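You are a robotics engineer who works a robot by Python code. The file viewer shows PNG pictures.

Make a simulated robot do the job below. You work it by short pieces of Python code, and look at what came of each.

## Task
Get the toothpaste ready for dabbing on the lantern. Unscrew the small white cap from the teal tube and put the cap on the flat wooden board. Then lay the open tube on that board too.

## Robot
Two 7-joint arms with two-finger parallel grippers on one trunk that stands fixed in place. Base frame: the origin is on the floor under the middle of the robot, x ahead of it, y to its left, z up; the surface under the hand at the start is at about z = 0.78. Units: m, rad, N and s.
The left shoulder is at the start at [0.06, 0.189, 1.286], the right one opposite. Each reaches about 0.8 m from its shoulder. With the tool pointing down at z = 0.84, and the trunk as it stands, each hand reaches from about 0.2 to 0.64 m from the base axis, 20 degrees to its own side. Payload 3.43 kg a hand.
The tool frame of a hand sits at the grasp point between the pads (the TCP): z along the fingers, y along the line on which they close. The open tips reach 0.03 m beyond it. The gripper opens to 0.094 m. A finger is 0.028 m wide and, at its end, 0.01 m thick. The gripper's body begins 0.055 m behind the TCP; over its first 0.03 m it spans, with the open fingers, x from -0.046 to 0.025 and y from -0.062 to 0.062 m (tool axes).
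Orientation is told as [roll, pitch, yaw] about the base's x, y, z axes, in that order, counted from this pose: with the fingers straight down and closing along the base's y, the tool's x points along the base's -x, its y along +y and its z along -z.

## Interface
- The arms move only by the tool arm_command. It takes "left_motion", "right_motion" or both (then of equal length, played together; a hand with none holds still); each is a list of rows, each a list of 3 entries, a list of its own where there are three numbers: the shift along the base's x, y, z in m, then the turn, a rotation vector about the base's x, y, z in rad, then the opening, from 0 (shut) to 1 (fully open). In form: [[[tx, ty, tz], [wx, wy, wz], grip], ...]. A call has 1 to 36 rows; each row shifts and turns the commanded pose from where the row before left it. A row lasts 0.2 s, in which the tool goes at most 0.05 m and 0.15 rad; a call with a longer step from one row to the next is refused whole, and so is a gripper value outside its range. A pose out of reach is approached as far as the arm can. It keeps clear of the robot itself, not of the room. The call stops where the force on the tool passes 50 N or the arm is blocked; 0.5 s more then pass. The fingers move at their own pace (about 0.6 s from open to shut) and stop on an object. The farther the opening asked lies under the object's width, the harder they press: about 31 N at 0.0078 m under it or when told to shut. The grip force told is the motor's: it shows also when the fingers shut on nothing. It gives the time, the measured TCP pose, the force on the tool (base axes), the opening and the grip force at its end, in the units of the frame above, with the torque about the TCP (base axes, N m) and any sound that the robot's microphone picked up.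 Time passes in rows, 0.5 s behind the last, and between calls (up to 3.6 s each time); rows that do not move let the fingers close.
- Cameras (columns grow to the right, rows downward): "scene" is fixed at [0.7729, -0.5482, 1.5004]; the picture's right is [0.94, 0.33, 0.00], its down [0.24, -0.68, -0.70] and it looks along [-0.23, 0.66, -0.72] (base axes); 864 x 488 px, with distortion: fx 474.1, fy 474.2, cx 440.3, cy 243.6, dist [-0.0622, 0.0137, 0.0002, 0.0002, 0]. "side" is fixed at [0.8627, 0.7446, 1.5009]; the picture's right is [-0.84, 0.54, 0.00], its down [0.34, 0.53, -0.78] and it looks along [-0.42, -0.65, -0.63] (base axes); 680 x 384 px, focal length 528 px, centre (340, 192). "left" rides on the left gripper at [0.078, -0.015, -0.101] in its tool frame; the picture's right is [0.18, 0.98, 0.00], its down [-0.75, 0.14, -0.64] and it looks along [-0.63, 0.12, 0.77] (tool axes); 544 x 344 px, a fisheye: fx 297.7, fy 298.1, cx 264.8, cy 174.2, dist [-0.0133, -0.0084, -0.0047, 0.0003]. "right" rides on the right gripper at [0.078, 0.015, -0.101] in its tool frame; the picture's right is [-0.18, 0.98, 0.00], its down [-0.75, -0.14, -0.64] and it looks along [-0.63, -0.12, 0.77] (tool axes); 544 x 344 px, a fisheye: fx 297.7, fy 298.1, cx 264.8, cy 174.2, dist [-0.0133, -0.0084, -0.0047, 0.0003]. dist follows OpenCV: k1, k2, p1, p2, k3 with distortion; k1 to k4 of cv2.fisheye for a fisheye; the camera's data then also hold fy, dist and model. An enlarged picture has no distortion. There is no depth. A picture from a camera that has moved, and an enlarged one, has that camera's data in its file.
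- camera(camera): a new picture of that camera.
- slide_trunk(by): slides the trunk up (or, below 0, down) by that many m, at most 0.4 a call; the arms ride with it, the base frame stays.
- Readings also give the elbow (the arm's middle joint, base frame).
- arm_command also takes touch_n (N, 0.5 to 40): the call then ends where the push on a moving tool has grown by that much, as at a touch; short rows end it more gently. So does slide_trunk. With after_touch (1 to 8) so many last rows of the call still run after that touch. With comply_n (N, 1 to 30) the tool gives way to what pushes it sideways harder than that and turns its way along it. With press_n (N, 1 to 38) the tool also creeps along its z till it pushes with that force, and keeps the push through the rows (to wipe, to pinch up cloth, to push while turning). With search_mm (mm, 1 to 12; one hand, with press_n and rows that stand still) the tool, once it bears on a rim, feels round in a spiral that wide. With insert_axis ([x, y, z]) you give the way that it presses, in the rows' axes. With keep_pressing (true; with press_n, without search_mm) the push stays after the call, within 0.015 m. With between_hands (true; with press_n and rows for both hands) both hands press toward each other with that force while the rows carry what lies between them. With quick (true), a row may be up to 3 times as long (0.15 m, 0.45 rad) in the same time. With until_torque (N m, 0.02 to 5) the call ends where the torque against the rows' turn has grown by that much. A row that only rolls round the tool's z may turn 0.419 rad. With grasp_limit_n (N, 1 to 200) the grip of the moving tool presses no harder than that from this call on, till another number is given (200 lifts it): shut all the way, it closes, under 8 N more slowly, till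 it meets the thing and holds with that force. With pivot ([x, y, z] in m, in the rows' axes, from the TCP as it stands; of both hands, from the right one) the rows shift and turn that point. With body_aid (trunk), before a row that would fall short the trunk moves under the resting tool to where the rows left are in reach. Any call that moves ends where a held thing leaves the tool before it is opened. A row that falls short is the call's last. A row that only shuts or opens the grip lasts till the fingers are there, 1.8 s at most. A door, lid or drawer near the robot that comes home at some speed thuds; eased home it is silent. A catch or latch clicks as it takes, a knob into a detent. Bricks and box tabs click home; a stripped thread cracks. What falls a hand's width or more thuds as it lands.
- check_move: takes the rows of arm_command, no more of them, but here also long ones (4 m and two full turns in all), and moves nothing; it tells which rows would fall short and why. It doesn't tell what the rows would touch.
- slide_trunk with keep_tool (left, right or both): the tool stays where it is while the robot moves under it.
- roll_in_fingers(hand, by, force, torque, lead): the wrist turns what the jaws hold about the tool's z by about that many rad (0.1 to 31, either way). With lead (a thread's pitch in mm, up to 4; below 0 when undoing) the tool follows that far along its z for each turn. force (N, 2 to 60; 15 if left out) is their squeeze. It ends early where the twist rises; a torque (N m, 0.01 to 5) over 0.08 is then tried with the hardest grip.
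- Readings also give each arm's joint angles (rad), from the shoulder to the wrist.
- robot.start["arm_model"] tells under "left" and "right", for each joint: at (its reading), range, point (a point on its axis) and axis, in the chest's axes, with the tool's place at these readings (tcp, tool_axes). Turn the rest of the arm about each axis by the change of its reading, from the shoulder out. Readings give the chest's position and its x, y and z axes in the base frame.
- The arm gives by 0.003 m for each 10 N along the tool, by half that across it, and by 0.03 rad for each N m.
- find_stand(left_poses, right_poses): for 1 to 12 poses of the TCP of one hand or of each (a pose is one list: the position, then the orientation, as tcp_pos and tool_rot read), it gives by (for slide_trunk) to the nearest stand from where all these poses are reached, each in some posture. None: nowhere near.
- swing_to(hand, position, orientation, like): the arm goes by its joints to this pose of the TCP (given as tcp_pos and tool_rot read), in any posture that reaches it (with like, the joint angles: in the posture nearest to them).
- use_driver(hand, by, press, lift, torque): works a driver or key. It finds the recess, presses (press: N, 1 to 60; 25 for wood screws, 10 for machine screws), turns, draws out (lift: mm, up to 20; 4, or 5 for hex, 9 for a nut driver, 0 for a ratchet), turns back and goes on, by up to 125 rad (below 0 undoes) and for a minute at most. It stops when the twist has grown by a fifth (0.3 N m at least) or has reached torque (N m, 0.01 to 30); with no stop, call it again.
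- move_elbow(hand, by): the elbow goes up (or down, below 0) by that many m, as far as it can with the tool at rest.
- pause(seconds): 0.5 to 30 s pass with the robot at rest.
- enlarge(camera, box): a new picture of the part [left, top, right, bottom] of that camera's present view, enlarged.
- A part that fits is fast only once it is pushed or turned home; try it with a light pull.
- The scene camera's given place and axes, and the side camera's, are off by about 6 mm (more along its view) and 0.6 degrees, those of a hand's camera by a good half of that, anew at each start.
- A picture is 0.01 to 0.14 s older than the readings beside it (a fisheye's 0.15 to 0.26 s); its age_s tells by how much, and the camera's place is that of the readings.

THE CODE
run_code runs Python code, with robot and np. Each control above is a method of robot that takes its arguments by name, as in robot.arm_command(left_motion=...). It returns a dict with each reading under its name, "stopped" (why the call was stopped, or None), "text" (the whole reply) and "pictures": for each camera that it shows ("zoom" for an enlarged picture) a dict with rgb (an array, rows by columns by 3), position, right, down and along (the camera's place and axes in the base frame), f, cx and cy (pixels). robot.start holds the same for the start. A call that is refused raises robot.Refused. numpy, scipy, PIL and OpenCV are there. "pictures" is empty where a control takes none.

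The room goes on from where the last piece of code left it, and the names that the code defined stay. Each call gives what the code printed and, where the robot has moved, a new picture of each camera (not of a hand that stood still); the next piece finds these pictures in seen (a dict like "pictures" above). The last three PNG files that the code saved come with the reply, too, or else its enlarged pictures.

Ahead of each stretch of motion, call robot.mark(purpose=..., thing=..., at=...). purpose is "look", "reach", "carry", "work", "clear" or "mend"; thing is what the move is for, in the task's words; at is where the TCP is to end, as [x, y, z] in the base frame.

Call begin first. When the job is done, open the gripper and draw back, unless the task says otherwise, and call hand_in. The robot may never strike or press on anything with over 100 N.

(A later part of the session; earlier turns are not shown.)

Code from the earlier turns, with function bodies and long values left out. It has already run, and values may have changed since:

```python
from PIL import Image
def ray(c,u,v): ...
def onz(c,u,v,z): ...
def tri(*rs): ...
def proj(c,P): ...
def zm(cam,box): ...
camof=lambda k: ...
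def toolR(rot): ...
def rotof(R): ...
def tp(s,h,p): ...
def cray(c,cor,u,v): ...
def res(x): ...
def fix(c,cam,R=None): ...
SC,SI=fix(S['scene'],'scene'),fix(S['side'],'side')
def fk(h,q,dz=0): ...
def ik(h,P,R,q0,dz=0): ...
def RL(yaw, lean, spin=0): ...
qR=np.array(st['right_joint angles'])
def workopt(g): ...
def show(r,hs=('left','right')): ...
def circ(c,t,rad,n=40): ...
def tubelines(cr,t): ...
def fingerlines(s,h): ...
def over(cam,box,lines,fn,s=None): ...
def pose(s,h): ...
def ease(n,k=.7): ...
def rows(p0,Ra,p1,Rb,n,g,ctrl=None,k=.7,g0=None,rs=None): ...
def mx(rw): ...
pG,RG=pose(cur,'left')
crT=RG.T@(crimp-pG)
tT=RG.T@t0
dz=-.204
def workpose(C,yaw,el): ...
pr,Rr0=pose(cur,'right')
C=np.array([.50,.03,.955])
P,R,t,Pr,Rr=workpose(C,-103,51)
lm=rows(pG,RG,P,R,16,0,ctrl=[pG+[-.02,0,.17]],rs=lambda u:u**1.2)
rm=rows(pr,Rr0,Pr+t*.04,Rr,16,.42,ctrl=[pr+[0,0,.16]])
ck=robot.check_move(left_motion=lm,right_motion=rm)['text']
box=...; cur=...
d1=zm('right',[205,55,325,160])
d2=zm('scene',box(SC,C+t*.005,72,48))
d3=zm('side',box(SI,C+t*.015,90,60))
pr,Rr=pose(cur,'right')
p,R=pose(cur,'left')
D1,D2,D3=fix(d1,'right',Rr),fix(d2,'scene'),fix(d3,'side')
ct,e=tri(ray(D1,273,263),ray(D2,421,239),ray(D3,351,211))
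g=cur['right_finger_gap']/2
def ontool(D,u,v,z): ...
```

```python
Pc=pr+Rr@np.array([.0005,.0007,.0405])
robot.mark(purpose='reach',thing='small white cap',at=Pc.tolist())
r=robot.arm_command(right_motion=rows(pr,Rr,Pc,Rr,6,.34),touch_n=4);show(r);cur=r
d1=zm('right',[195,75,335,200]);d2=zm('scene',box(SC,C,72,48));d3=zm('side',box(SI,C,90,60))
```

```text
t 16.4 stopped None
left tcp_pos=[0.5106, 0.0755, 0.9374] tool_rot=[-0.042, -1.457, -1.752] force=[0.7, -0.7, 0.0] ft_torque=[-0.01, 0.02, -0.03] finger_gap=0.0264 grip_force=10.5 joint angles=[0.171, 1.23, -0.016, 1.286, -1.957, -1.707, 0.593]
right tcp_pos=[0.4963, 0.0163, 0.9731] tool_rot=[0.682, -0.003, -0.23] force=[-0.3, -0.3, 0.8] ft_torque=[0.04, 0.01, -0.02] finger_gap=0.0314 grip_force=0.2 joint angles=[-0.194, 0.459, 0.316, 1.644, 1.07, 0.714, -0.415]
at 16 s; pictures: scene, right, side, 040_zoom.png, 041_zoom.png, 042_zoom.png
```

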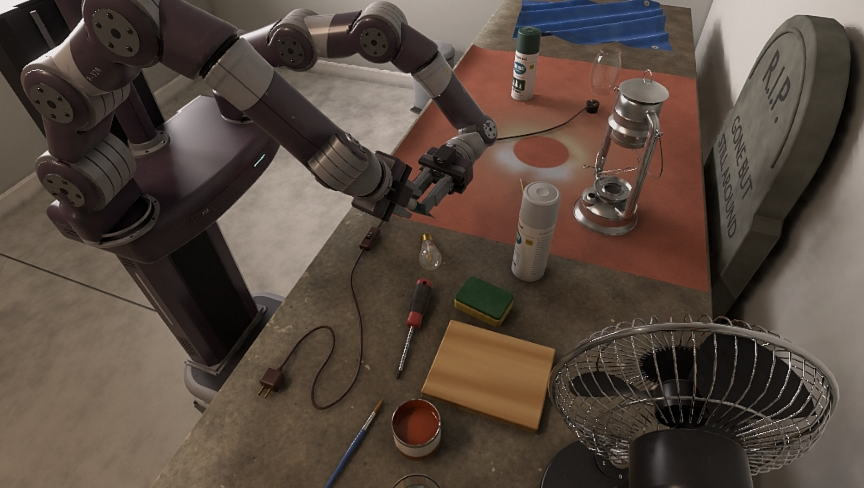

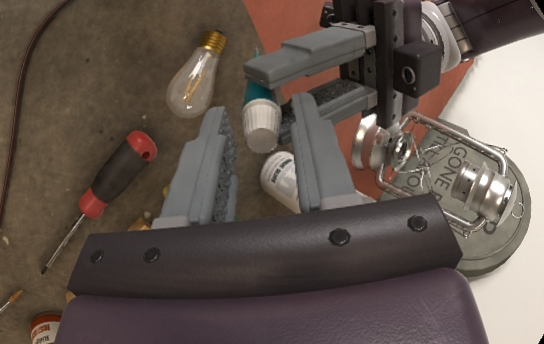

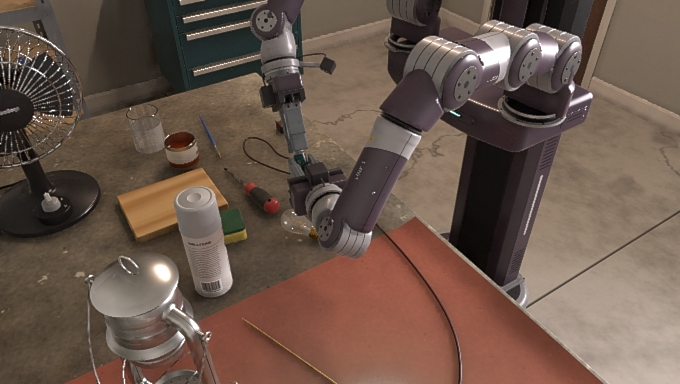

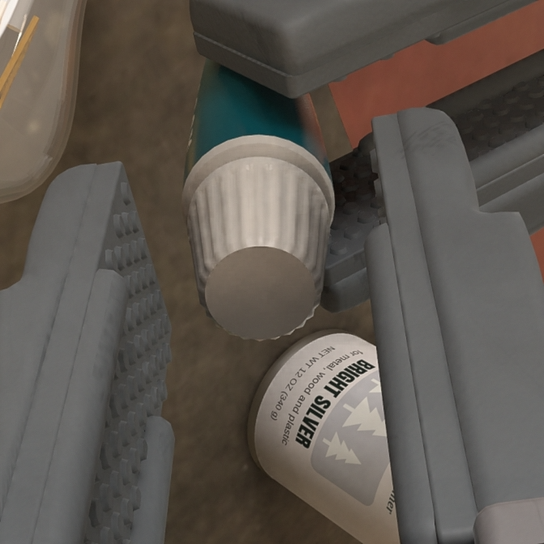

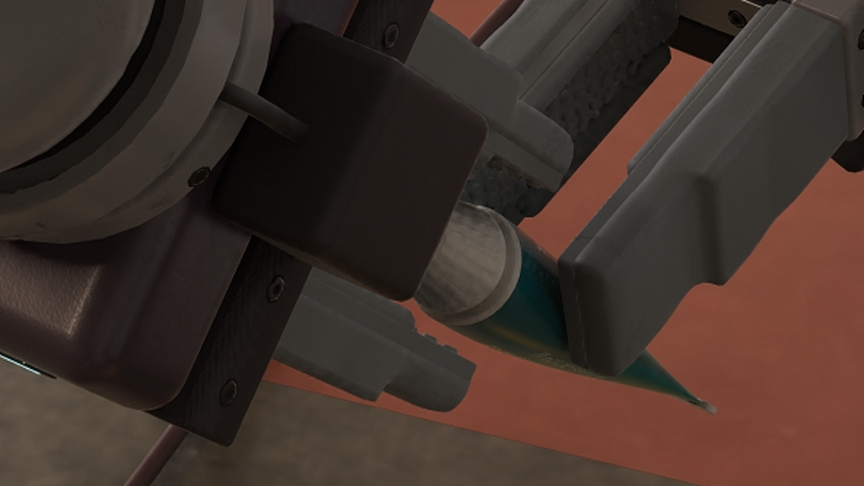

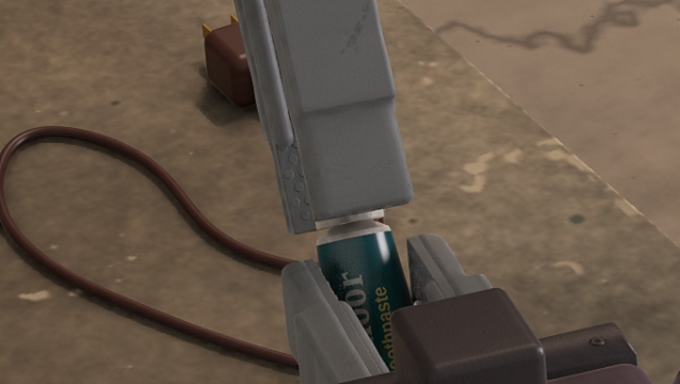

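```python
pr,Rr=pose(cur,'right');D1=fix(d1,'right',Rr)
fm=(ontool(D1,121,161,.0295)+ontool(D1,372,117,.0295))/2;cc=ontool(D1,260,292,.0135);print(fm,cc)
dy=float(np.clip(cc[1]-fm[1],-.0015,.0015));print(dy)
Z3=[0,0,0]
robot.mark(purpose='work',thing='small white cap',at=pr.tolist())
r=robot.arm_command(left_motion=[[Z3,Z3,0]]*3,right_motion=[[(Rr[:,1]*dy).tolist(),Z3,0],[Z3,Z3,0],[Z3,Z3,0]],grasp_limit_n=20);show(r);cur=r
print(r.get('left_mean force'),r.get('right_mean force'))
if .014<r['right_finger_gap']<.0215 and r['right_grip_force']>12:
    z=Rr[:,2]
    rm=[[(-z*.002*a/(2*np.pi)).tolist(),(-z*a).tolist(),0] for a in(.05,.07,.08,.1,.15,.15,.15)]
    r=robot.arm_command(right_motion=rm,until_torque=.3);print(r['text']);cur=r
d1=zm('right',[195,75,335,200]);d2=zm('scene',box(SC,C,72,48));d3=zm('side',box(SI,C,90,60))
```

```text
[ 0.0163 -0.0003  0.0295] [ 0.0033 -0.0007  0.0135]
-0.00033942417733856534
t 17.8 stopped None
left tcp_pos=[0.511, 0.0756, 0.9374] tool_rot=[-0.062, -1.456, -1.728] force=[1.3, -0.8, 0.1] ft_torque=[0.0, 0.04, 0.04] finger_gap=0.0258 grip_force=18.0 joint angles=[0.171, 1.23, -0.016, 1.285, -1.955, -1.707, 0.597]
right tcp_pos=[0.4968, 0.016, 0.9728] tool_rot=[0.679, 0.001, -0.228] force=[-0.6, 0.1, -0.3] ft_torque=[0.0, 0.03, 0.0] finger_gap=0.0174 grip_force=18.3 joint angles=[-0.192, 0.463, 0.316, 1.642, 1.063, 0.719, -0.41]
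[1.51, -0.71, -0.41] [-1.06, 0.45, 0.11]
time: 20.4
left_tcp_pos: [0.5106, 0.0757, 0.9373]
left_tool_rot: [0.001, -1.456, -1.791]
left_force: [0.0, -0.2, -0.6]
left_ft_torque: [-0.02, -0.08, 0.15]
left_finger_gap: 0.0258
left_grip_force: 17.8
left_joint angles: [0.171, 1.23, -0.016, 1.286, -1.957, -1.705, 0.588]
left_elbow: [0.3677, 0.2396, 1.158]
right_tcp_pos: [0.4967, 0.0156, 0.9743]
right_tool_rot: [0.532, -0.439, 0.399]
right_force: [0.1, -0.8, 0.6]
right_ft_torque: [0.03, 0.13, -0.19]
right_finger_gap: 0.0175
right_grip_force: 18.5
right_joint angles: [-0.192, 0.412, 0.414, 1.573, 1.038, 0.726, -1.129]
right_elbow: [0.2598, -0.1493, 1.3124]
right joints allow a turn about the tool's z of: [4.189, -1.92]
trunk travel left (down, up): [-0.655, 0.335]
chest position: [0.0025, 0.0004, 1.082]
chest axes: [[1.0, 0.0, -0.0023], [0.0, 1.0, -0.0005], [0.0023, 0.0005, 1.0]]
at 20 s; pictures: scene, right, side, 046_zoom.png, 047_zoom.png, 048_zoom.png
```

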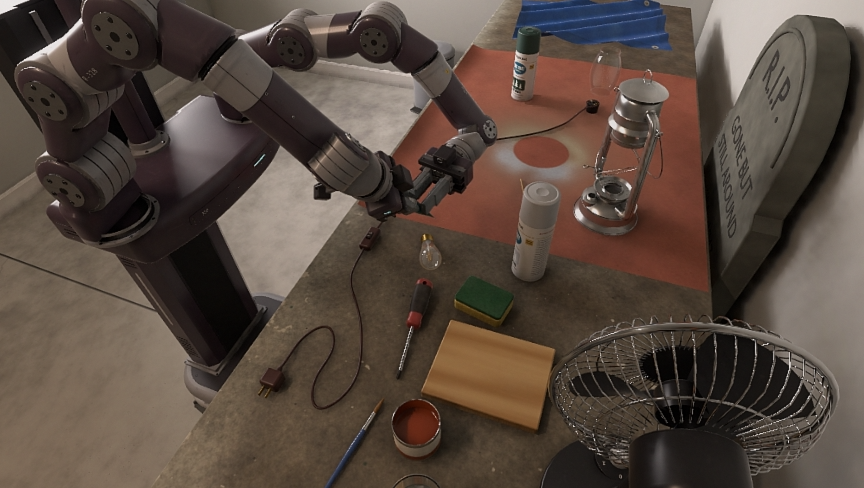

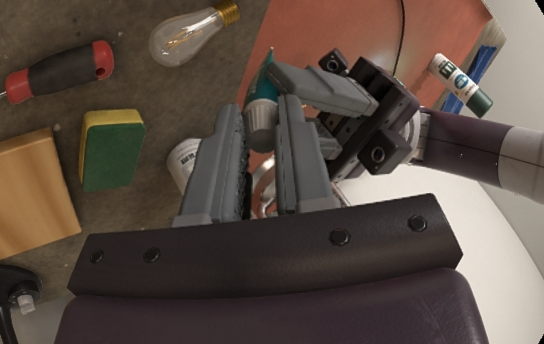

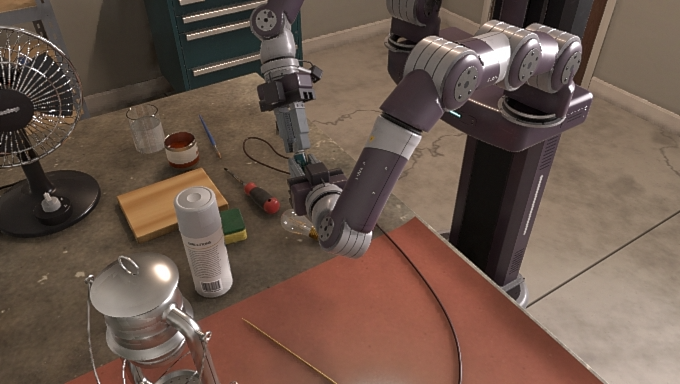

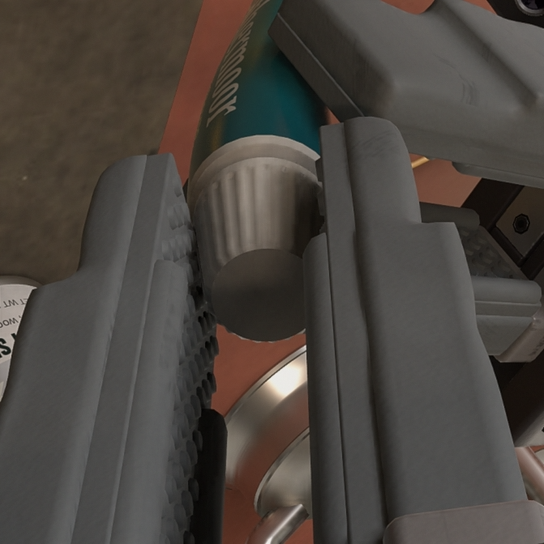

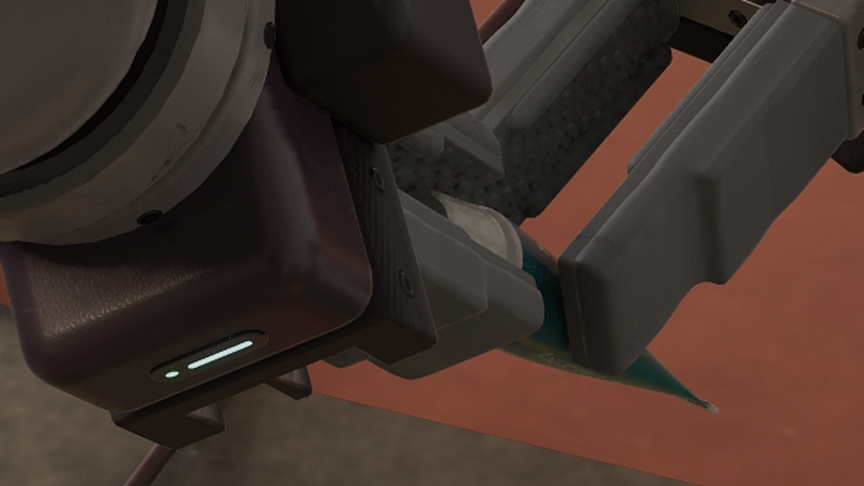

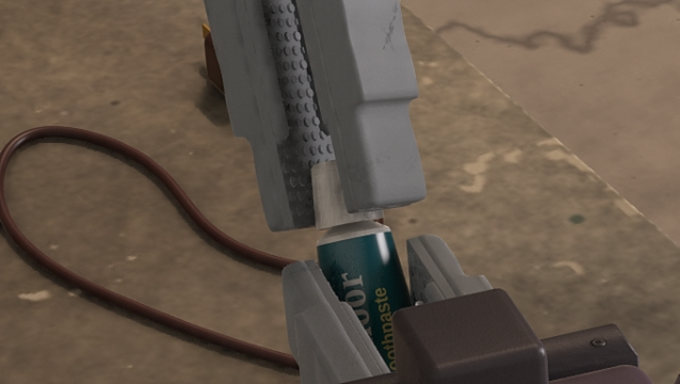

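```python
prev=(d1,d2,d3)
r=robot.arm_command(left_motion=[[Z3,Z3,0]],right_motion=[[Z3,Z3,0]],grasp_limit_n=32);show(r)
rm=[[(-z*.002*a/(2*np.pi)).tolist(),(-z*a).tolist(),0] for a in(.06,.1,.11,.12)]
r=robot.arm_command(right_motion=rm,until_torque=.3);print(r['text']);cur=r
print('twist',np.dot(r['right_ft_torque'],z),np.dot(r['left_ft_torque'],z))
d1=zm('right',[195,75,335,200]);d2=zm('scene',box(SC,C,72,48));d3=zm('side',box(SI,C,90,60))
Image.fromarray(np.hstack([prev[0]['rgb'][100:380,150:370],d1['rgb'][100:380,150:370]])).resize((1100,700),Image.LANCZOS).save('a.png')
Image.fromarray(d3['rgb']).save('b.png')
```

```text
t 21.0 stopped None
left tcp_pos=[0.5106, 0.0758, 0.9374] tool_rot=[-0.03, -1.454, -1.761] force=[-0.1, -0.1, 0.2] ft_torque=[-0.04, -0.17, 0.15] finger_gap=0.0257 grip_force=30.1 joint angles=[0.171, 1.229, -0.016, 1.286, -1.958, -1.705, 0.593]
right tcp_pos=[0.4965, 0.0156, 0.9742] tool_rot=[0.535, -0.443, 0.394] force=[-0.6, -0.4, 0.2] ft_torque=[0.03, 0.2, -0.12] finger_gap=0.0174 grip_force=31.3 joint angles=[-0.192, 0.408, 0.417, 1.576, 1.047, 0.724, -1.136]
time: 22.1
left_tcp_pos: [0.5106, 0.0757, 0.9374]
left_tool_rot: [-0.052, -1.453, -1.742]
left_force: [0.7, 0.7, -0.6]
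left_ft_torque: [0.02, -0.14, 0.03]
left_finger_gap: 0.0257
left_grip_force: 30.3
left_joint angles: [0.171, 1.23, -0.017, 1.283, -1.962, -1.707, 0.599]
left_elbow: [0.3662, 0.2388, 1.1605]
right_tcp_pos: [0.4964, 0.0155, 0.9742]
right_tool_rot: [0.327, -0.61, 0.803]
right_force: [-0.1, -1.5, 0.7]
right_ft_torque: [-0.01, 0.11, -0.04]
right_finger_gap: 0.0174
right_grip_force: 31.2
right_joint angles: [-0.192, 0.377, 0.476, 1.538, 1.042, 0.73, -1.518]
right_elbow: [0.2586, -0.1527, 1.3096]
right joints allow a turn about the tool's z of: [4.538, -1.571]
trunk travel left (down, up): [-0.655, 0.335]
chest position: [0.0025, 0.0004, 1.082]
chest axes: [[1.0, 0.0, -0.0023], [0.0, 1.0, -0.0004], [0.0023, 0.0004, 1.0]]
twist 0.09704651052545028 -0.1062201840871662
at 22 s; pictures: scene, right, left, side, a.png, b.png
```

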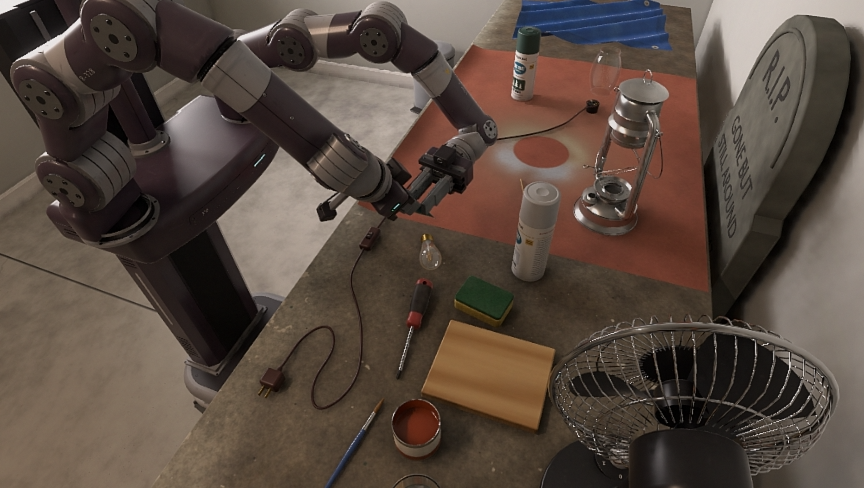

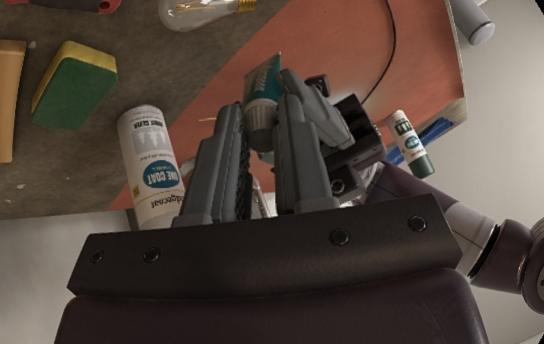

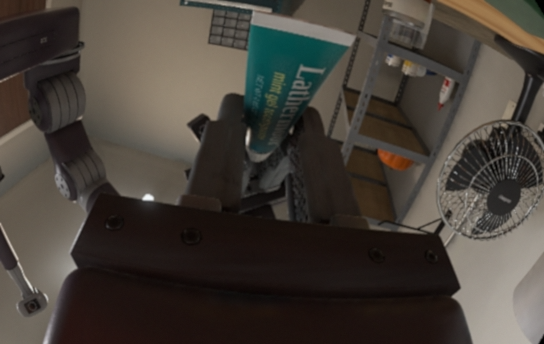

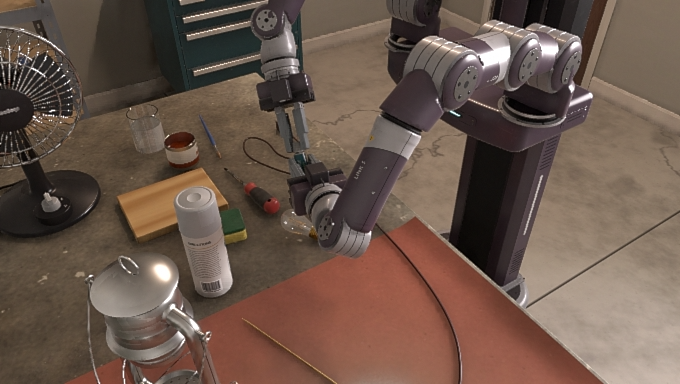

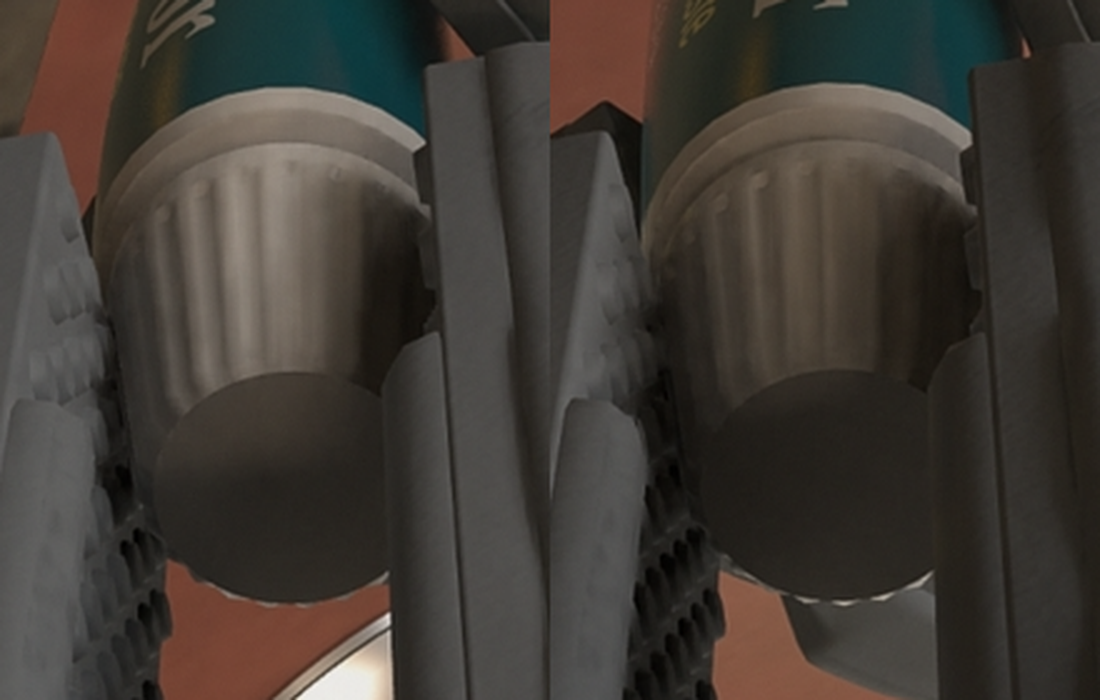

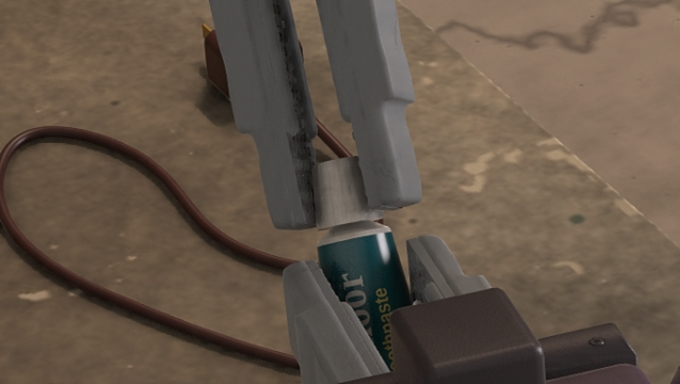

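```python
rm=[[(-z*.002*a/(2*np.pi)).tolist(),(-z*a).tolist(),0] for a in(.15,.25,.3,.3,.2)]
r=robot.arm_command(left_motion=[[Z3,Z3,0]]*5,right_motion=rm,until_torque=.2,grasp_limit_n=16);show(r);cur=r
print('twist',np.dot(r['right_ft_torque'],z),np.dot(r['left_ft_torque'],z))
d1=zm('right',[195,75,335,200]);d3=zm('side',box(SI,C,90,60))
```

```text
t 23.7 stopped None
left tcp_pos=[0.5098, 0.0771, 0.9372] tool_rot=[-0.049, -1.452, -1.746] force=[0.6, 0.4, 0.8] ft_torque=[0.07, -0.07, -0.01] finger_gap=0.026 grip_force=15.9 joint angles=[0.171, 1.236, -0.017, 1.279, -1.963, -1.705, 0.597]
right tcp_pos=[0.4965, 0.0156, 0.9745] tool_rot=[-0.515, -0.464, 2.24] force=[-0.5, -1.0, -0.1] ft_torque=[-0.11, 0.06, 0.0] finger_gap=0.0176 grip_force=16.2 joint angles=[-0.194, 0.298, 0.642, 1.414, 0.998, 0.747, -2.672]
twist 0.020736020616643095 -0.024943987781188556
at 24 s; pictures: scene, right, side, 057_zoom.png, 058_zoom.png
```

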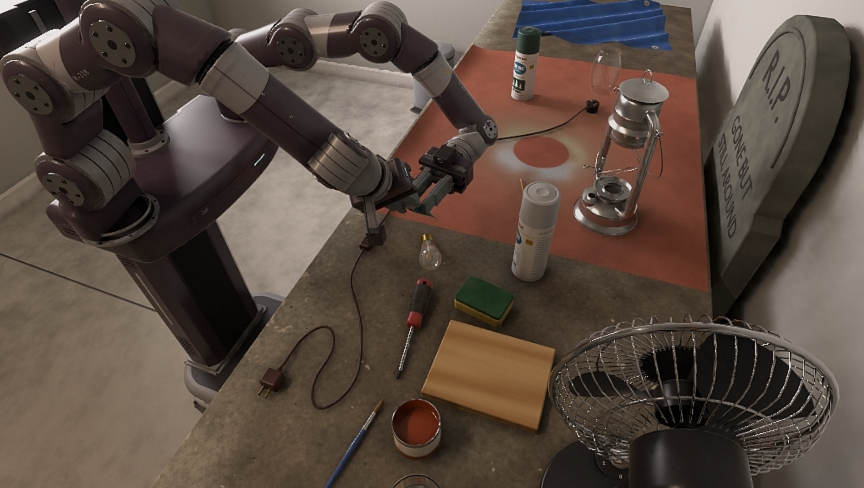

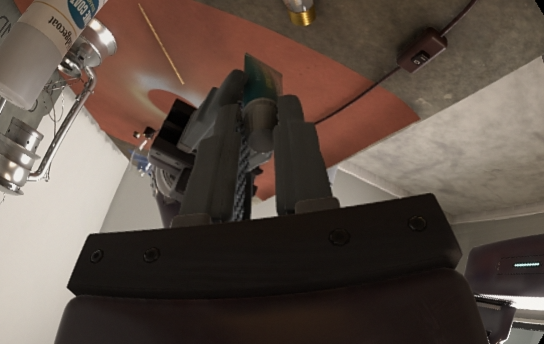

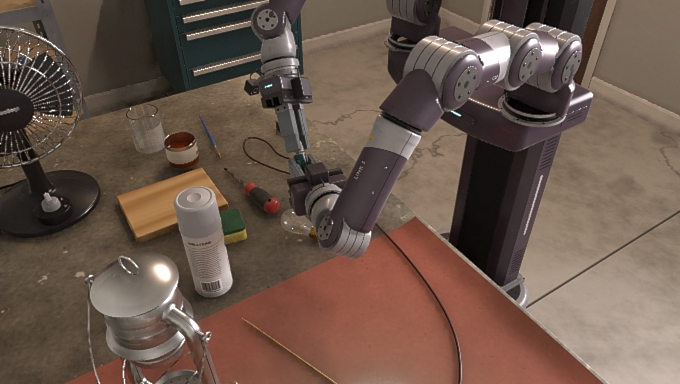

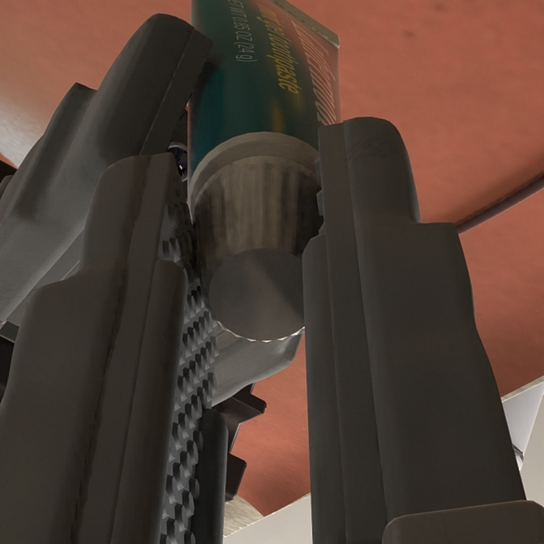

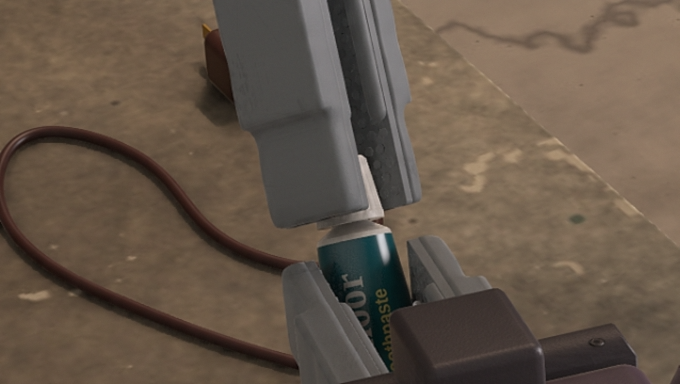

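```python
r=robot.arm_command(left_motion=[[Z3,Z3,0]],grasp_limit_n=7);show(r,['left'])
r=robot.roll_in_fingers(hand='right',by=-9.5,force=12,lead=-2);print(r['text']);cur=r
d1=zm('right',[195,75,335,200]);d2=zm('scene',box(SC,C,72,48));d3=zm('side',box(SI,C,90,60))
```

```text
t 24.1 stopped None
left tcp_pos=[0.5101, 0.0773, 0.9371] tool_rot=[-0.01, -1.46, -1.788] force=[-0.3, 0.4, -0.1] ft_torque=[0.0, 0.01, -0.01] finger_gap=0.0266 grip_force=7.0 joint angles=[0.173, 1.241, -0.017, 1.274, -1.958, -1.712, 0.593]
time: 42.6
left_tcp_pos: [0.5105, 0.0759, 0.9363]
left_tool_rot: [-0.026, -1.464, -1.768]
left_force: [-0.5, -0.1, -0.2]
left_ft_torque: [0.03, 0.0, -0.02]
left_finger_gap: 0.0265
left_grip_force: 7.2
left_joint angles: [0.171, 1.239, -0.016, 1.278, -1.955, -1.712, 0.592]
left_elbow: [0.3673, 0.2408, 1.1578]
right_tcp_pos: [0.4971, 0.0121, 0.9788]
right_tool_rot: [-0.507, -0.466, 2.243]
right_force: [0.2, 1.2, -0.3]
right_ft_torque: [0.01, 0.02, 0.02]
right_finger_gap: 0.0178
right_grip_force: 11.4
right_joint angles: [-0.18, 0.234, 0.764, 1.306, 0.942, 0.794, -2.613]
right_elbow: [0.2476, -0.1543, 1.2956]
trunk travel left (down, up): [-0.656, 0.334]
chest position: [0.002, 0.0014, 1.0841]
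chest axes: [[1.0, 0.0, -0.0023], [0.0, 1.0, -0.0005], [0.0023, 0.0005, 1.0]]
fingers rolled: -6.283
strokes: 3
stopped: it has come off its thread and is still held
at 43 s; pictures: scene, right, side, 062_zoom.png, 063_zoom.png, 064_zoom.png
```

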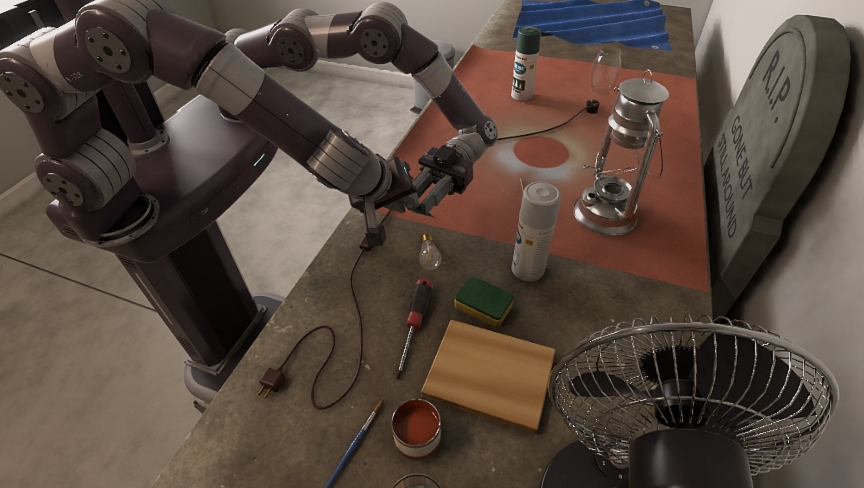

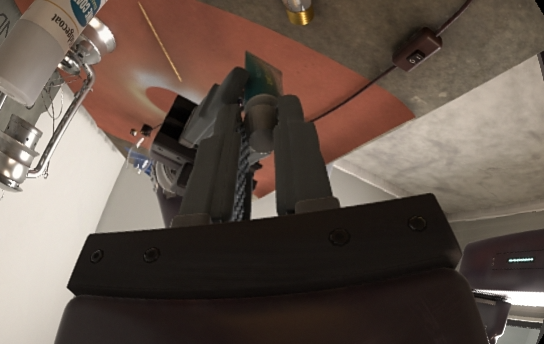

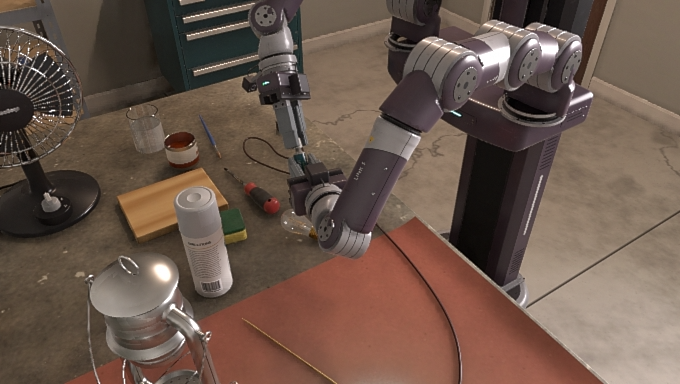

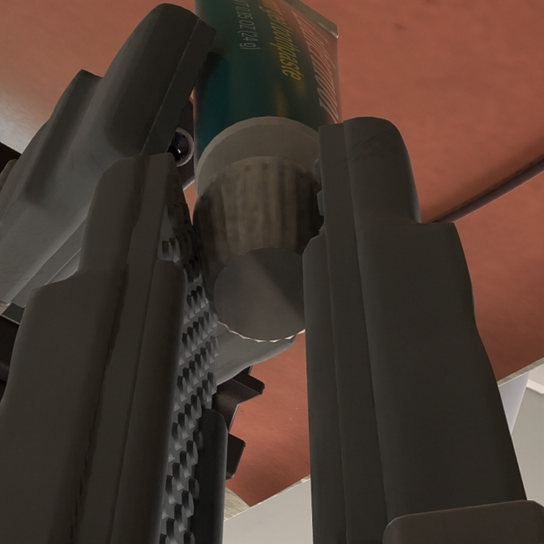

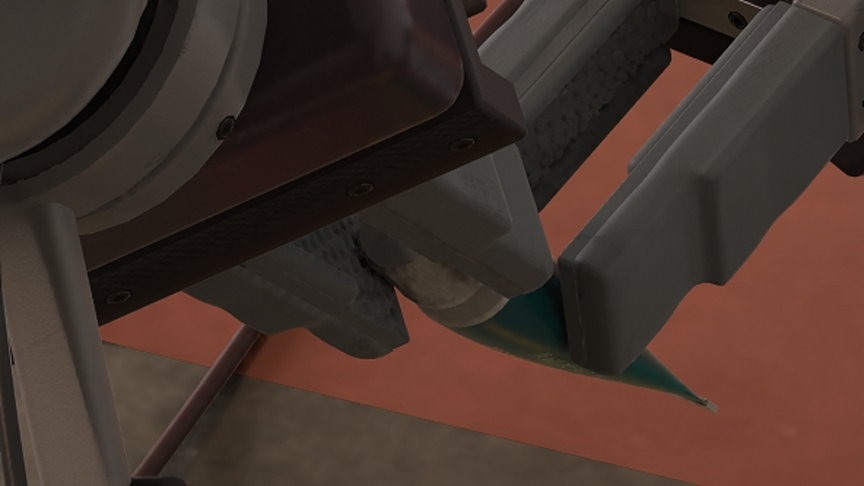

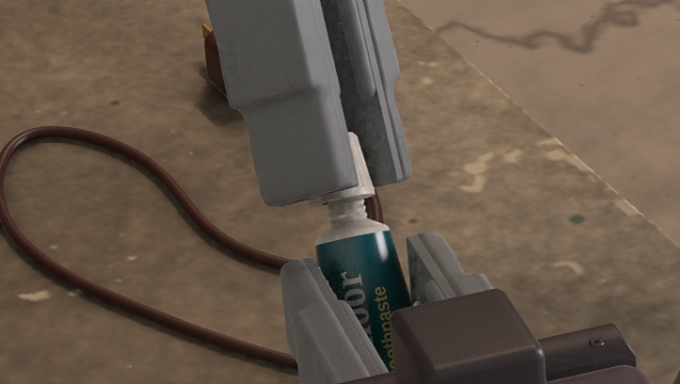

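```python
pr,Rr=pose(cur,'right');z=Rr[:,2]
capspot=np.array([.644,-.197,.7965])
for ln in(3,5,6,8):
    Rc=RL(0,ln,10);print(ln,*ik('right',capspot-Rc[:,2]*.032,Rc,qR,-.203),*ik('right',capspot-Rc[:,2]*.032+[0,0,.03],Rc,qR,-.203))
Rc=RL(0,7,10);Pcap=capspot-Rc[:,2]*.032+[0,0,.0012]
robot.mark(purpose='carry',thing='small white cap',at=Pcap.tolist())
r=robot.arm_command(right_motion=[[(-z*.0045).tolist(),Z3,0]]*4,touch_n=4,grasp_limit_n=12);show(r);cur=r
pr,Rr=pose(cur,'right')
rm=rows(pr,Rr,Pcap+[0,0,.012],Rc,21,0,ctrl=[pr+[0,-.09,.02],Pcap+[-.02,0,.10]],k=.5)
print(mx(rm),robot.check_move(right_motion=rm)['text'])
d1=zm('right',[195,55,335,180]);d2=zm('scene',box(SC,C,72,48));d3=zm('side',box(SI,C,90,60))
```

```text
3 [ 0.01  1.37 -0.21  0.98  0.    0.93 -0.19] 0.0029 0.027 [ 0.01  1.29 -0.21  1.04  0.    0.93 -0.19] 0.0044 0.042
5 [ 0.01  1.29 -0.04  0.87  0.    0.93 -0.19] 0.0 0.0 [ 0.01  1.29 -0.21  1.03  0.    0.93 -0.19] 0.0013 0.012
6 [ 0.01  1.25  0.01  0.89  0.    0.89 -0.19] 0.0 0.0 [ 0.01  1.2  -0.04  0.94  0.    0.93 -0.19] 0.0 0.0
8 [ 0.01  1.2   0.04  0.95  0.    0.81 -0.19] 0.0 0.0 [ 0.01  1.14  0.04  0.97  0.    0.86 -0.19] 0.0 0.0
t 43.8 stopped None
left tcp_pos=[0.5104, 0.0759, 0.9364] tool_rot=[-0.025, -1.464, -1.768] force=[0.0, 0.7, -0.2] ft_torque=[0.02, -0.02, 0.03] finger_gap=0.0265 grip_force=6.8 joint angles=[0.171, 1.239, -0.016, 1.278, -1.955, -1.712, 0.592]
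right tcp_pos=[0.4926, -0.0004, 0.9938] tool_rot=[-0.507, -0.466, 2.242] force=[0.7, -0.1, -0.3] ft_torque=[0.0, -0.02, 0.03] finger_gap=0.0178 grip_force=11.9 joint angles=[-0.155, 0.195, 0.752, 1.328, 0.916, 0.826, -2.599]
(np.float64(0.02108505395787376), np.float64(0.11770088488087281)) every row is in reach
at 44 s; pictures: scene, right, side, 068_zoom.png, 069_zoom.png, 070_zoom.png
```

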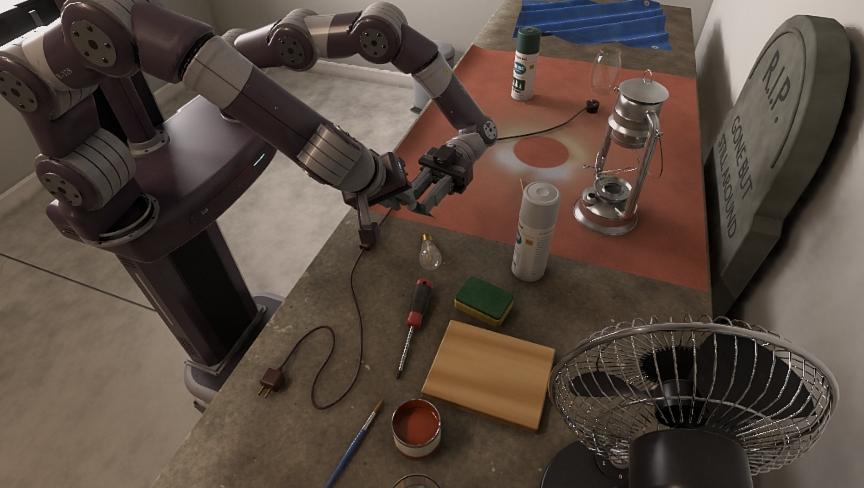

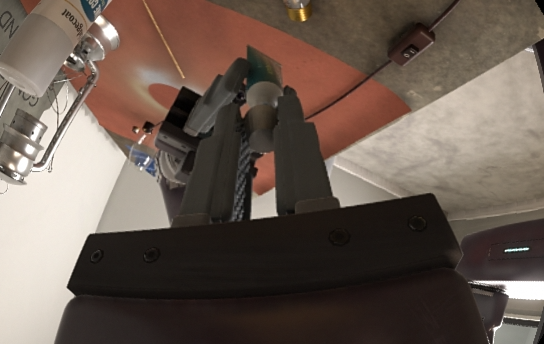

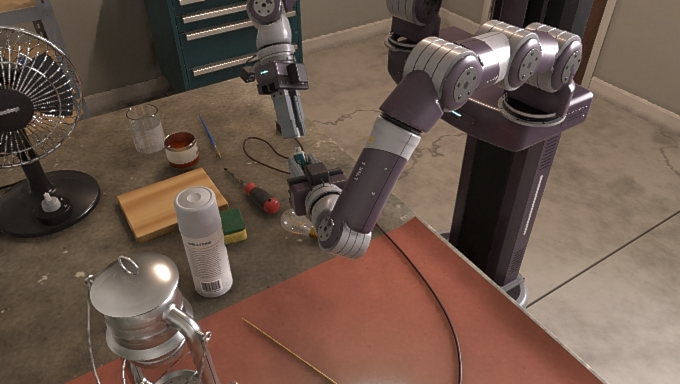

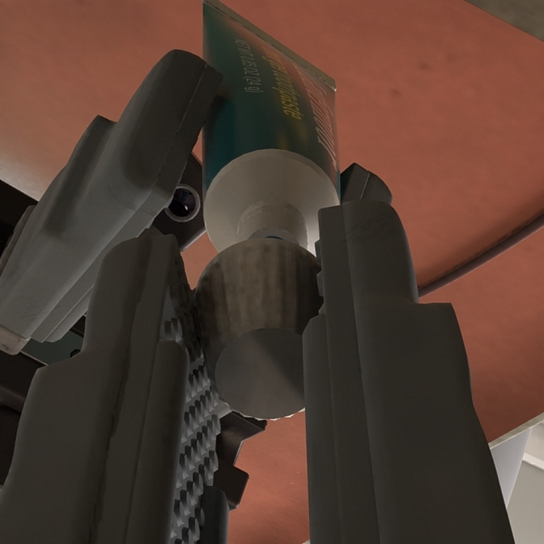

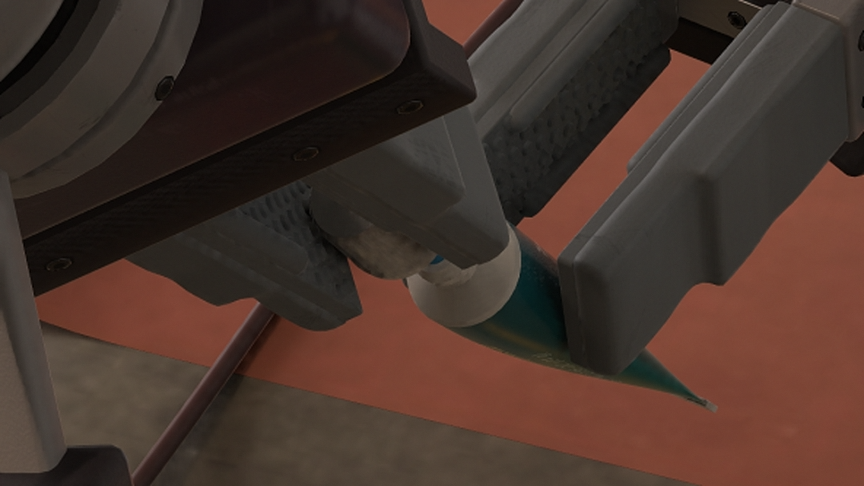

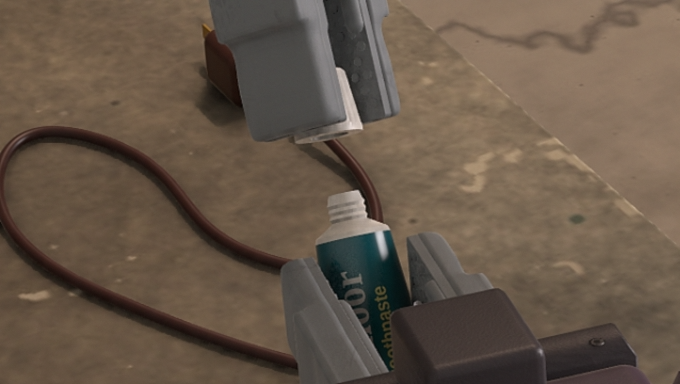

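```python
robot.mark(purpose='carry',thing='small white cap',at=Pcap.tolist())
rm=rows(pr,Rr,Pcap+[0,0,.008],Rc,19,0,ctrl=[pr+[0,-.09,.02],Pcap+[-.02,0,.10]],k=.7);print(mx(rm))
r=robot.arm_command(right_motion=rm);show(r,['right']);cur=r
if r['stopped'] is None and np.linalg.norm(pose(r,'right')[0]-Pcap)<.013:
    r=robot.arm_command(right_motion=[[[0,0,-.0015],Z3,0]]*9,touch_n=1.5);print(r['text']);cur=r
d1=zm('right',[175,45,355,200]);d2=zm('scene',box(SC,capspot+[0,0,.01],100,70));d3=zm('side',box(SI,capspot+[0,0,.01],90,60))
```

```text
(np.float64(0.025262640636505615), np.float64(0.14046048756728227))
t 47.9 stopped None
right tcp_pos=[0.6405, -0.1967, 0.8371] tool_rot=[-0.025, -0.121, 0.179] force=[-0.3, 0.8, 0.4] ft_torque=[0.03, 0.0, 0.02] finger_gap=0.0176 grip_force=11.4 joint angles=[0.014, 1.121, 0.209, 0.803, 0.0, 0.885, -0.19]
time: 49.4
left_tcp_pos: [0.5106, 0.0757, 0.9363]
left_tool_rot: [-0.025, -1.463, -1.765]
left_force: [-0.2, 0.5, -0.3]
left_ft_torque: [0.04, 0.02, 0.0]
left_finger_gap: 0.0265
left_grip_force: 7.0
left_joint angles: [0.171, 1.236, -0.014, 1.281, -1.955, -1.712, 0.59]
left_elbow: [0.3657, 0.2423, 1.1567]
right_tcp_pos: [0.6413, -0.1968, 0.8321]
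right_tool_rot: [-0.023, -0.123, 0.179]
right_force: [-0.2, 0.7, 0.2]
right_ft_torque: [0.0, -0.01, 0.0]
right_finger_gap: 0.0176
right_grip_force: 11.1
right_joint angles: [0.014, 1.136, 0.208, 0.791, 0.0, 0.88, -0.192]
right_elbow: [0.364, -0.1932, 1.1516]
right joints allow a turn about the tool's z of: [3.142, -2.793]
trunk travel left (down, up): [-0.656, 0.334]
chest position: [0.0031, 0.0, 1.0837]
chest axes: [[1.0, 0.0, -0.0029], [0.0, 1.0, -0.0002], [0.0029, 0.0002, 1.0]]
stopped in row 5 (right hand): the force on the tool changed by as much as was asked; the commanded pose now lies on the row's line, as far along as the tool got
at 49 s; pictures: scene, right, side, 074_zoom.png, 075_zoom.png, 076_zoom.png
```

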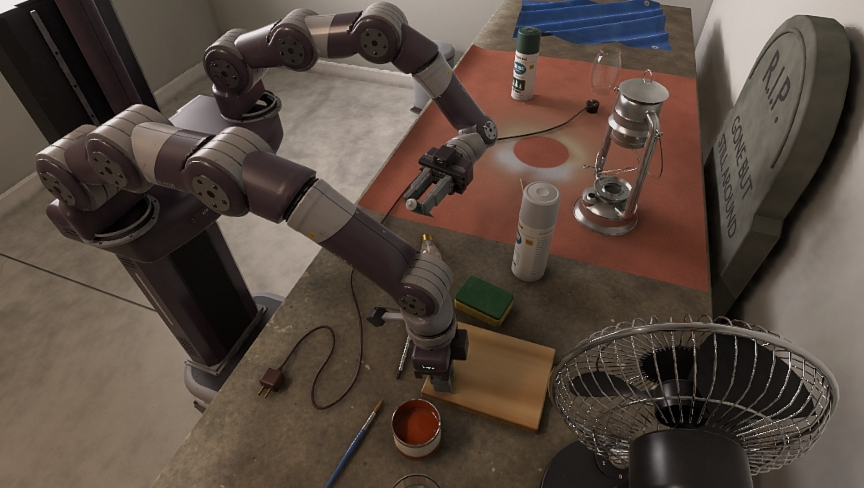

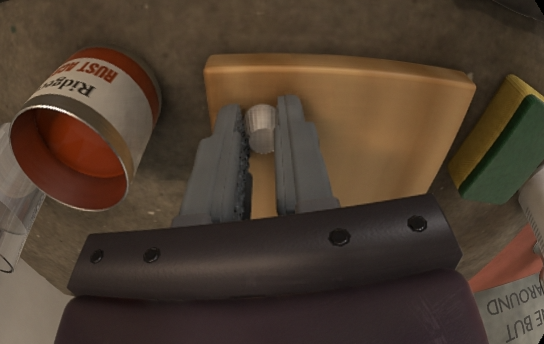

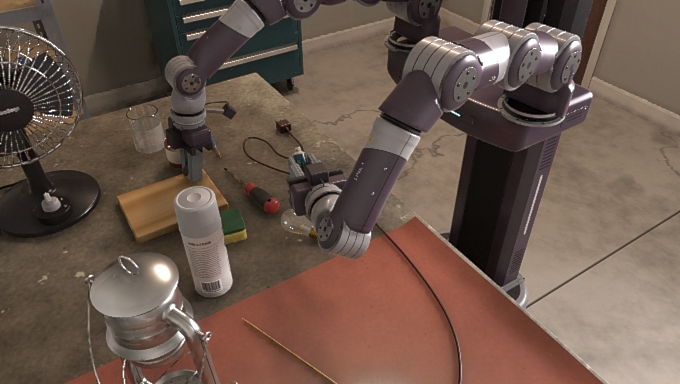

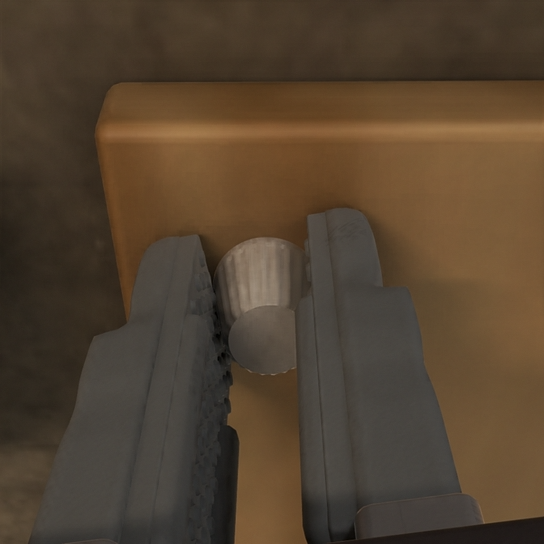

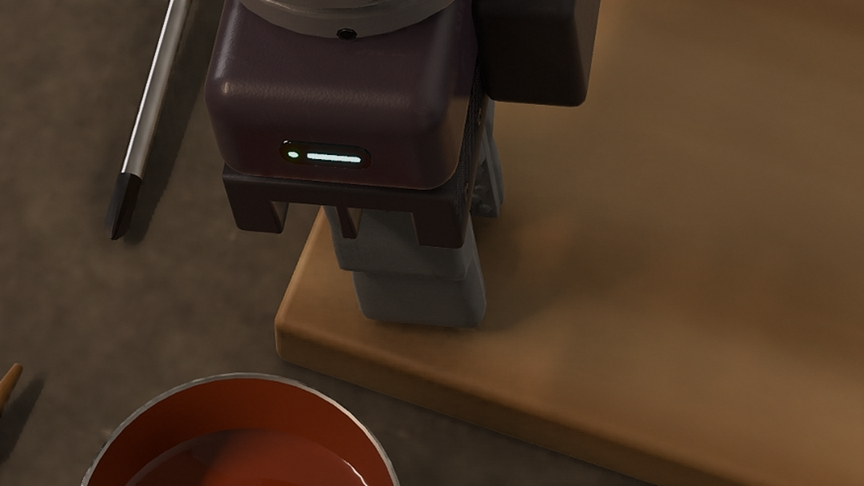

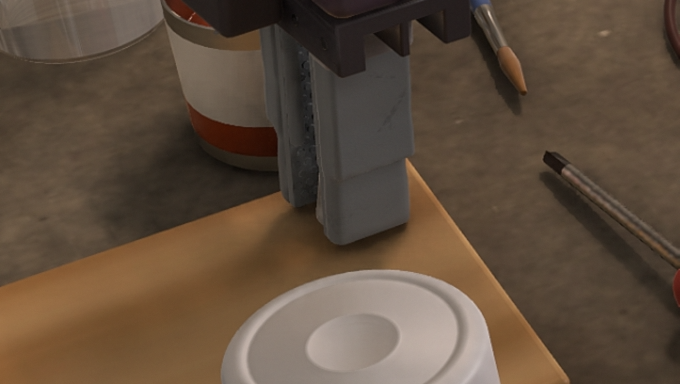

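```python
pr,Rr=pose(cur,'right');D1,D2,D3=fix(d1,'right',Rr),fix(d2,'scene'),fix(d3,'side')
print('top corner',tri(ray(D1,96,131),ray(D2,275,320),ray(D3,410,158)))
print('bottom corner',tri(ray(D1,110,83),ray(D2,278,358)))
print('cap top',ontool(D1,266,340,.0135),ontool(D1,266,340,.015))
print('cap lowest',circ(tp(cur,'right',[0,0,.0325]),Rr[:,2],.01)[:,2].min())
```

```text
top corner (array([ 0.6137, -0.2227,  0.7954]), [0.0015167297284354867, 0.00047983938477872816, 0.0013252861353103792])
bottom corner (array([ 0.6141, -0.2237,  0.7793]), [0.000315485978435688, 0.0003154859784354635])
cap top [0.0028 0.0011 0.0135] [0.0018 0.0009 0.015 ]
cap lowest 0.7986097761804719
at 49 s; pictures: none, as the robot has not moved
```

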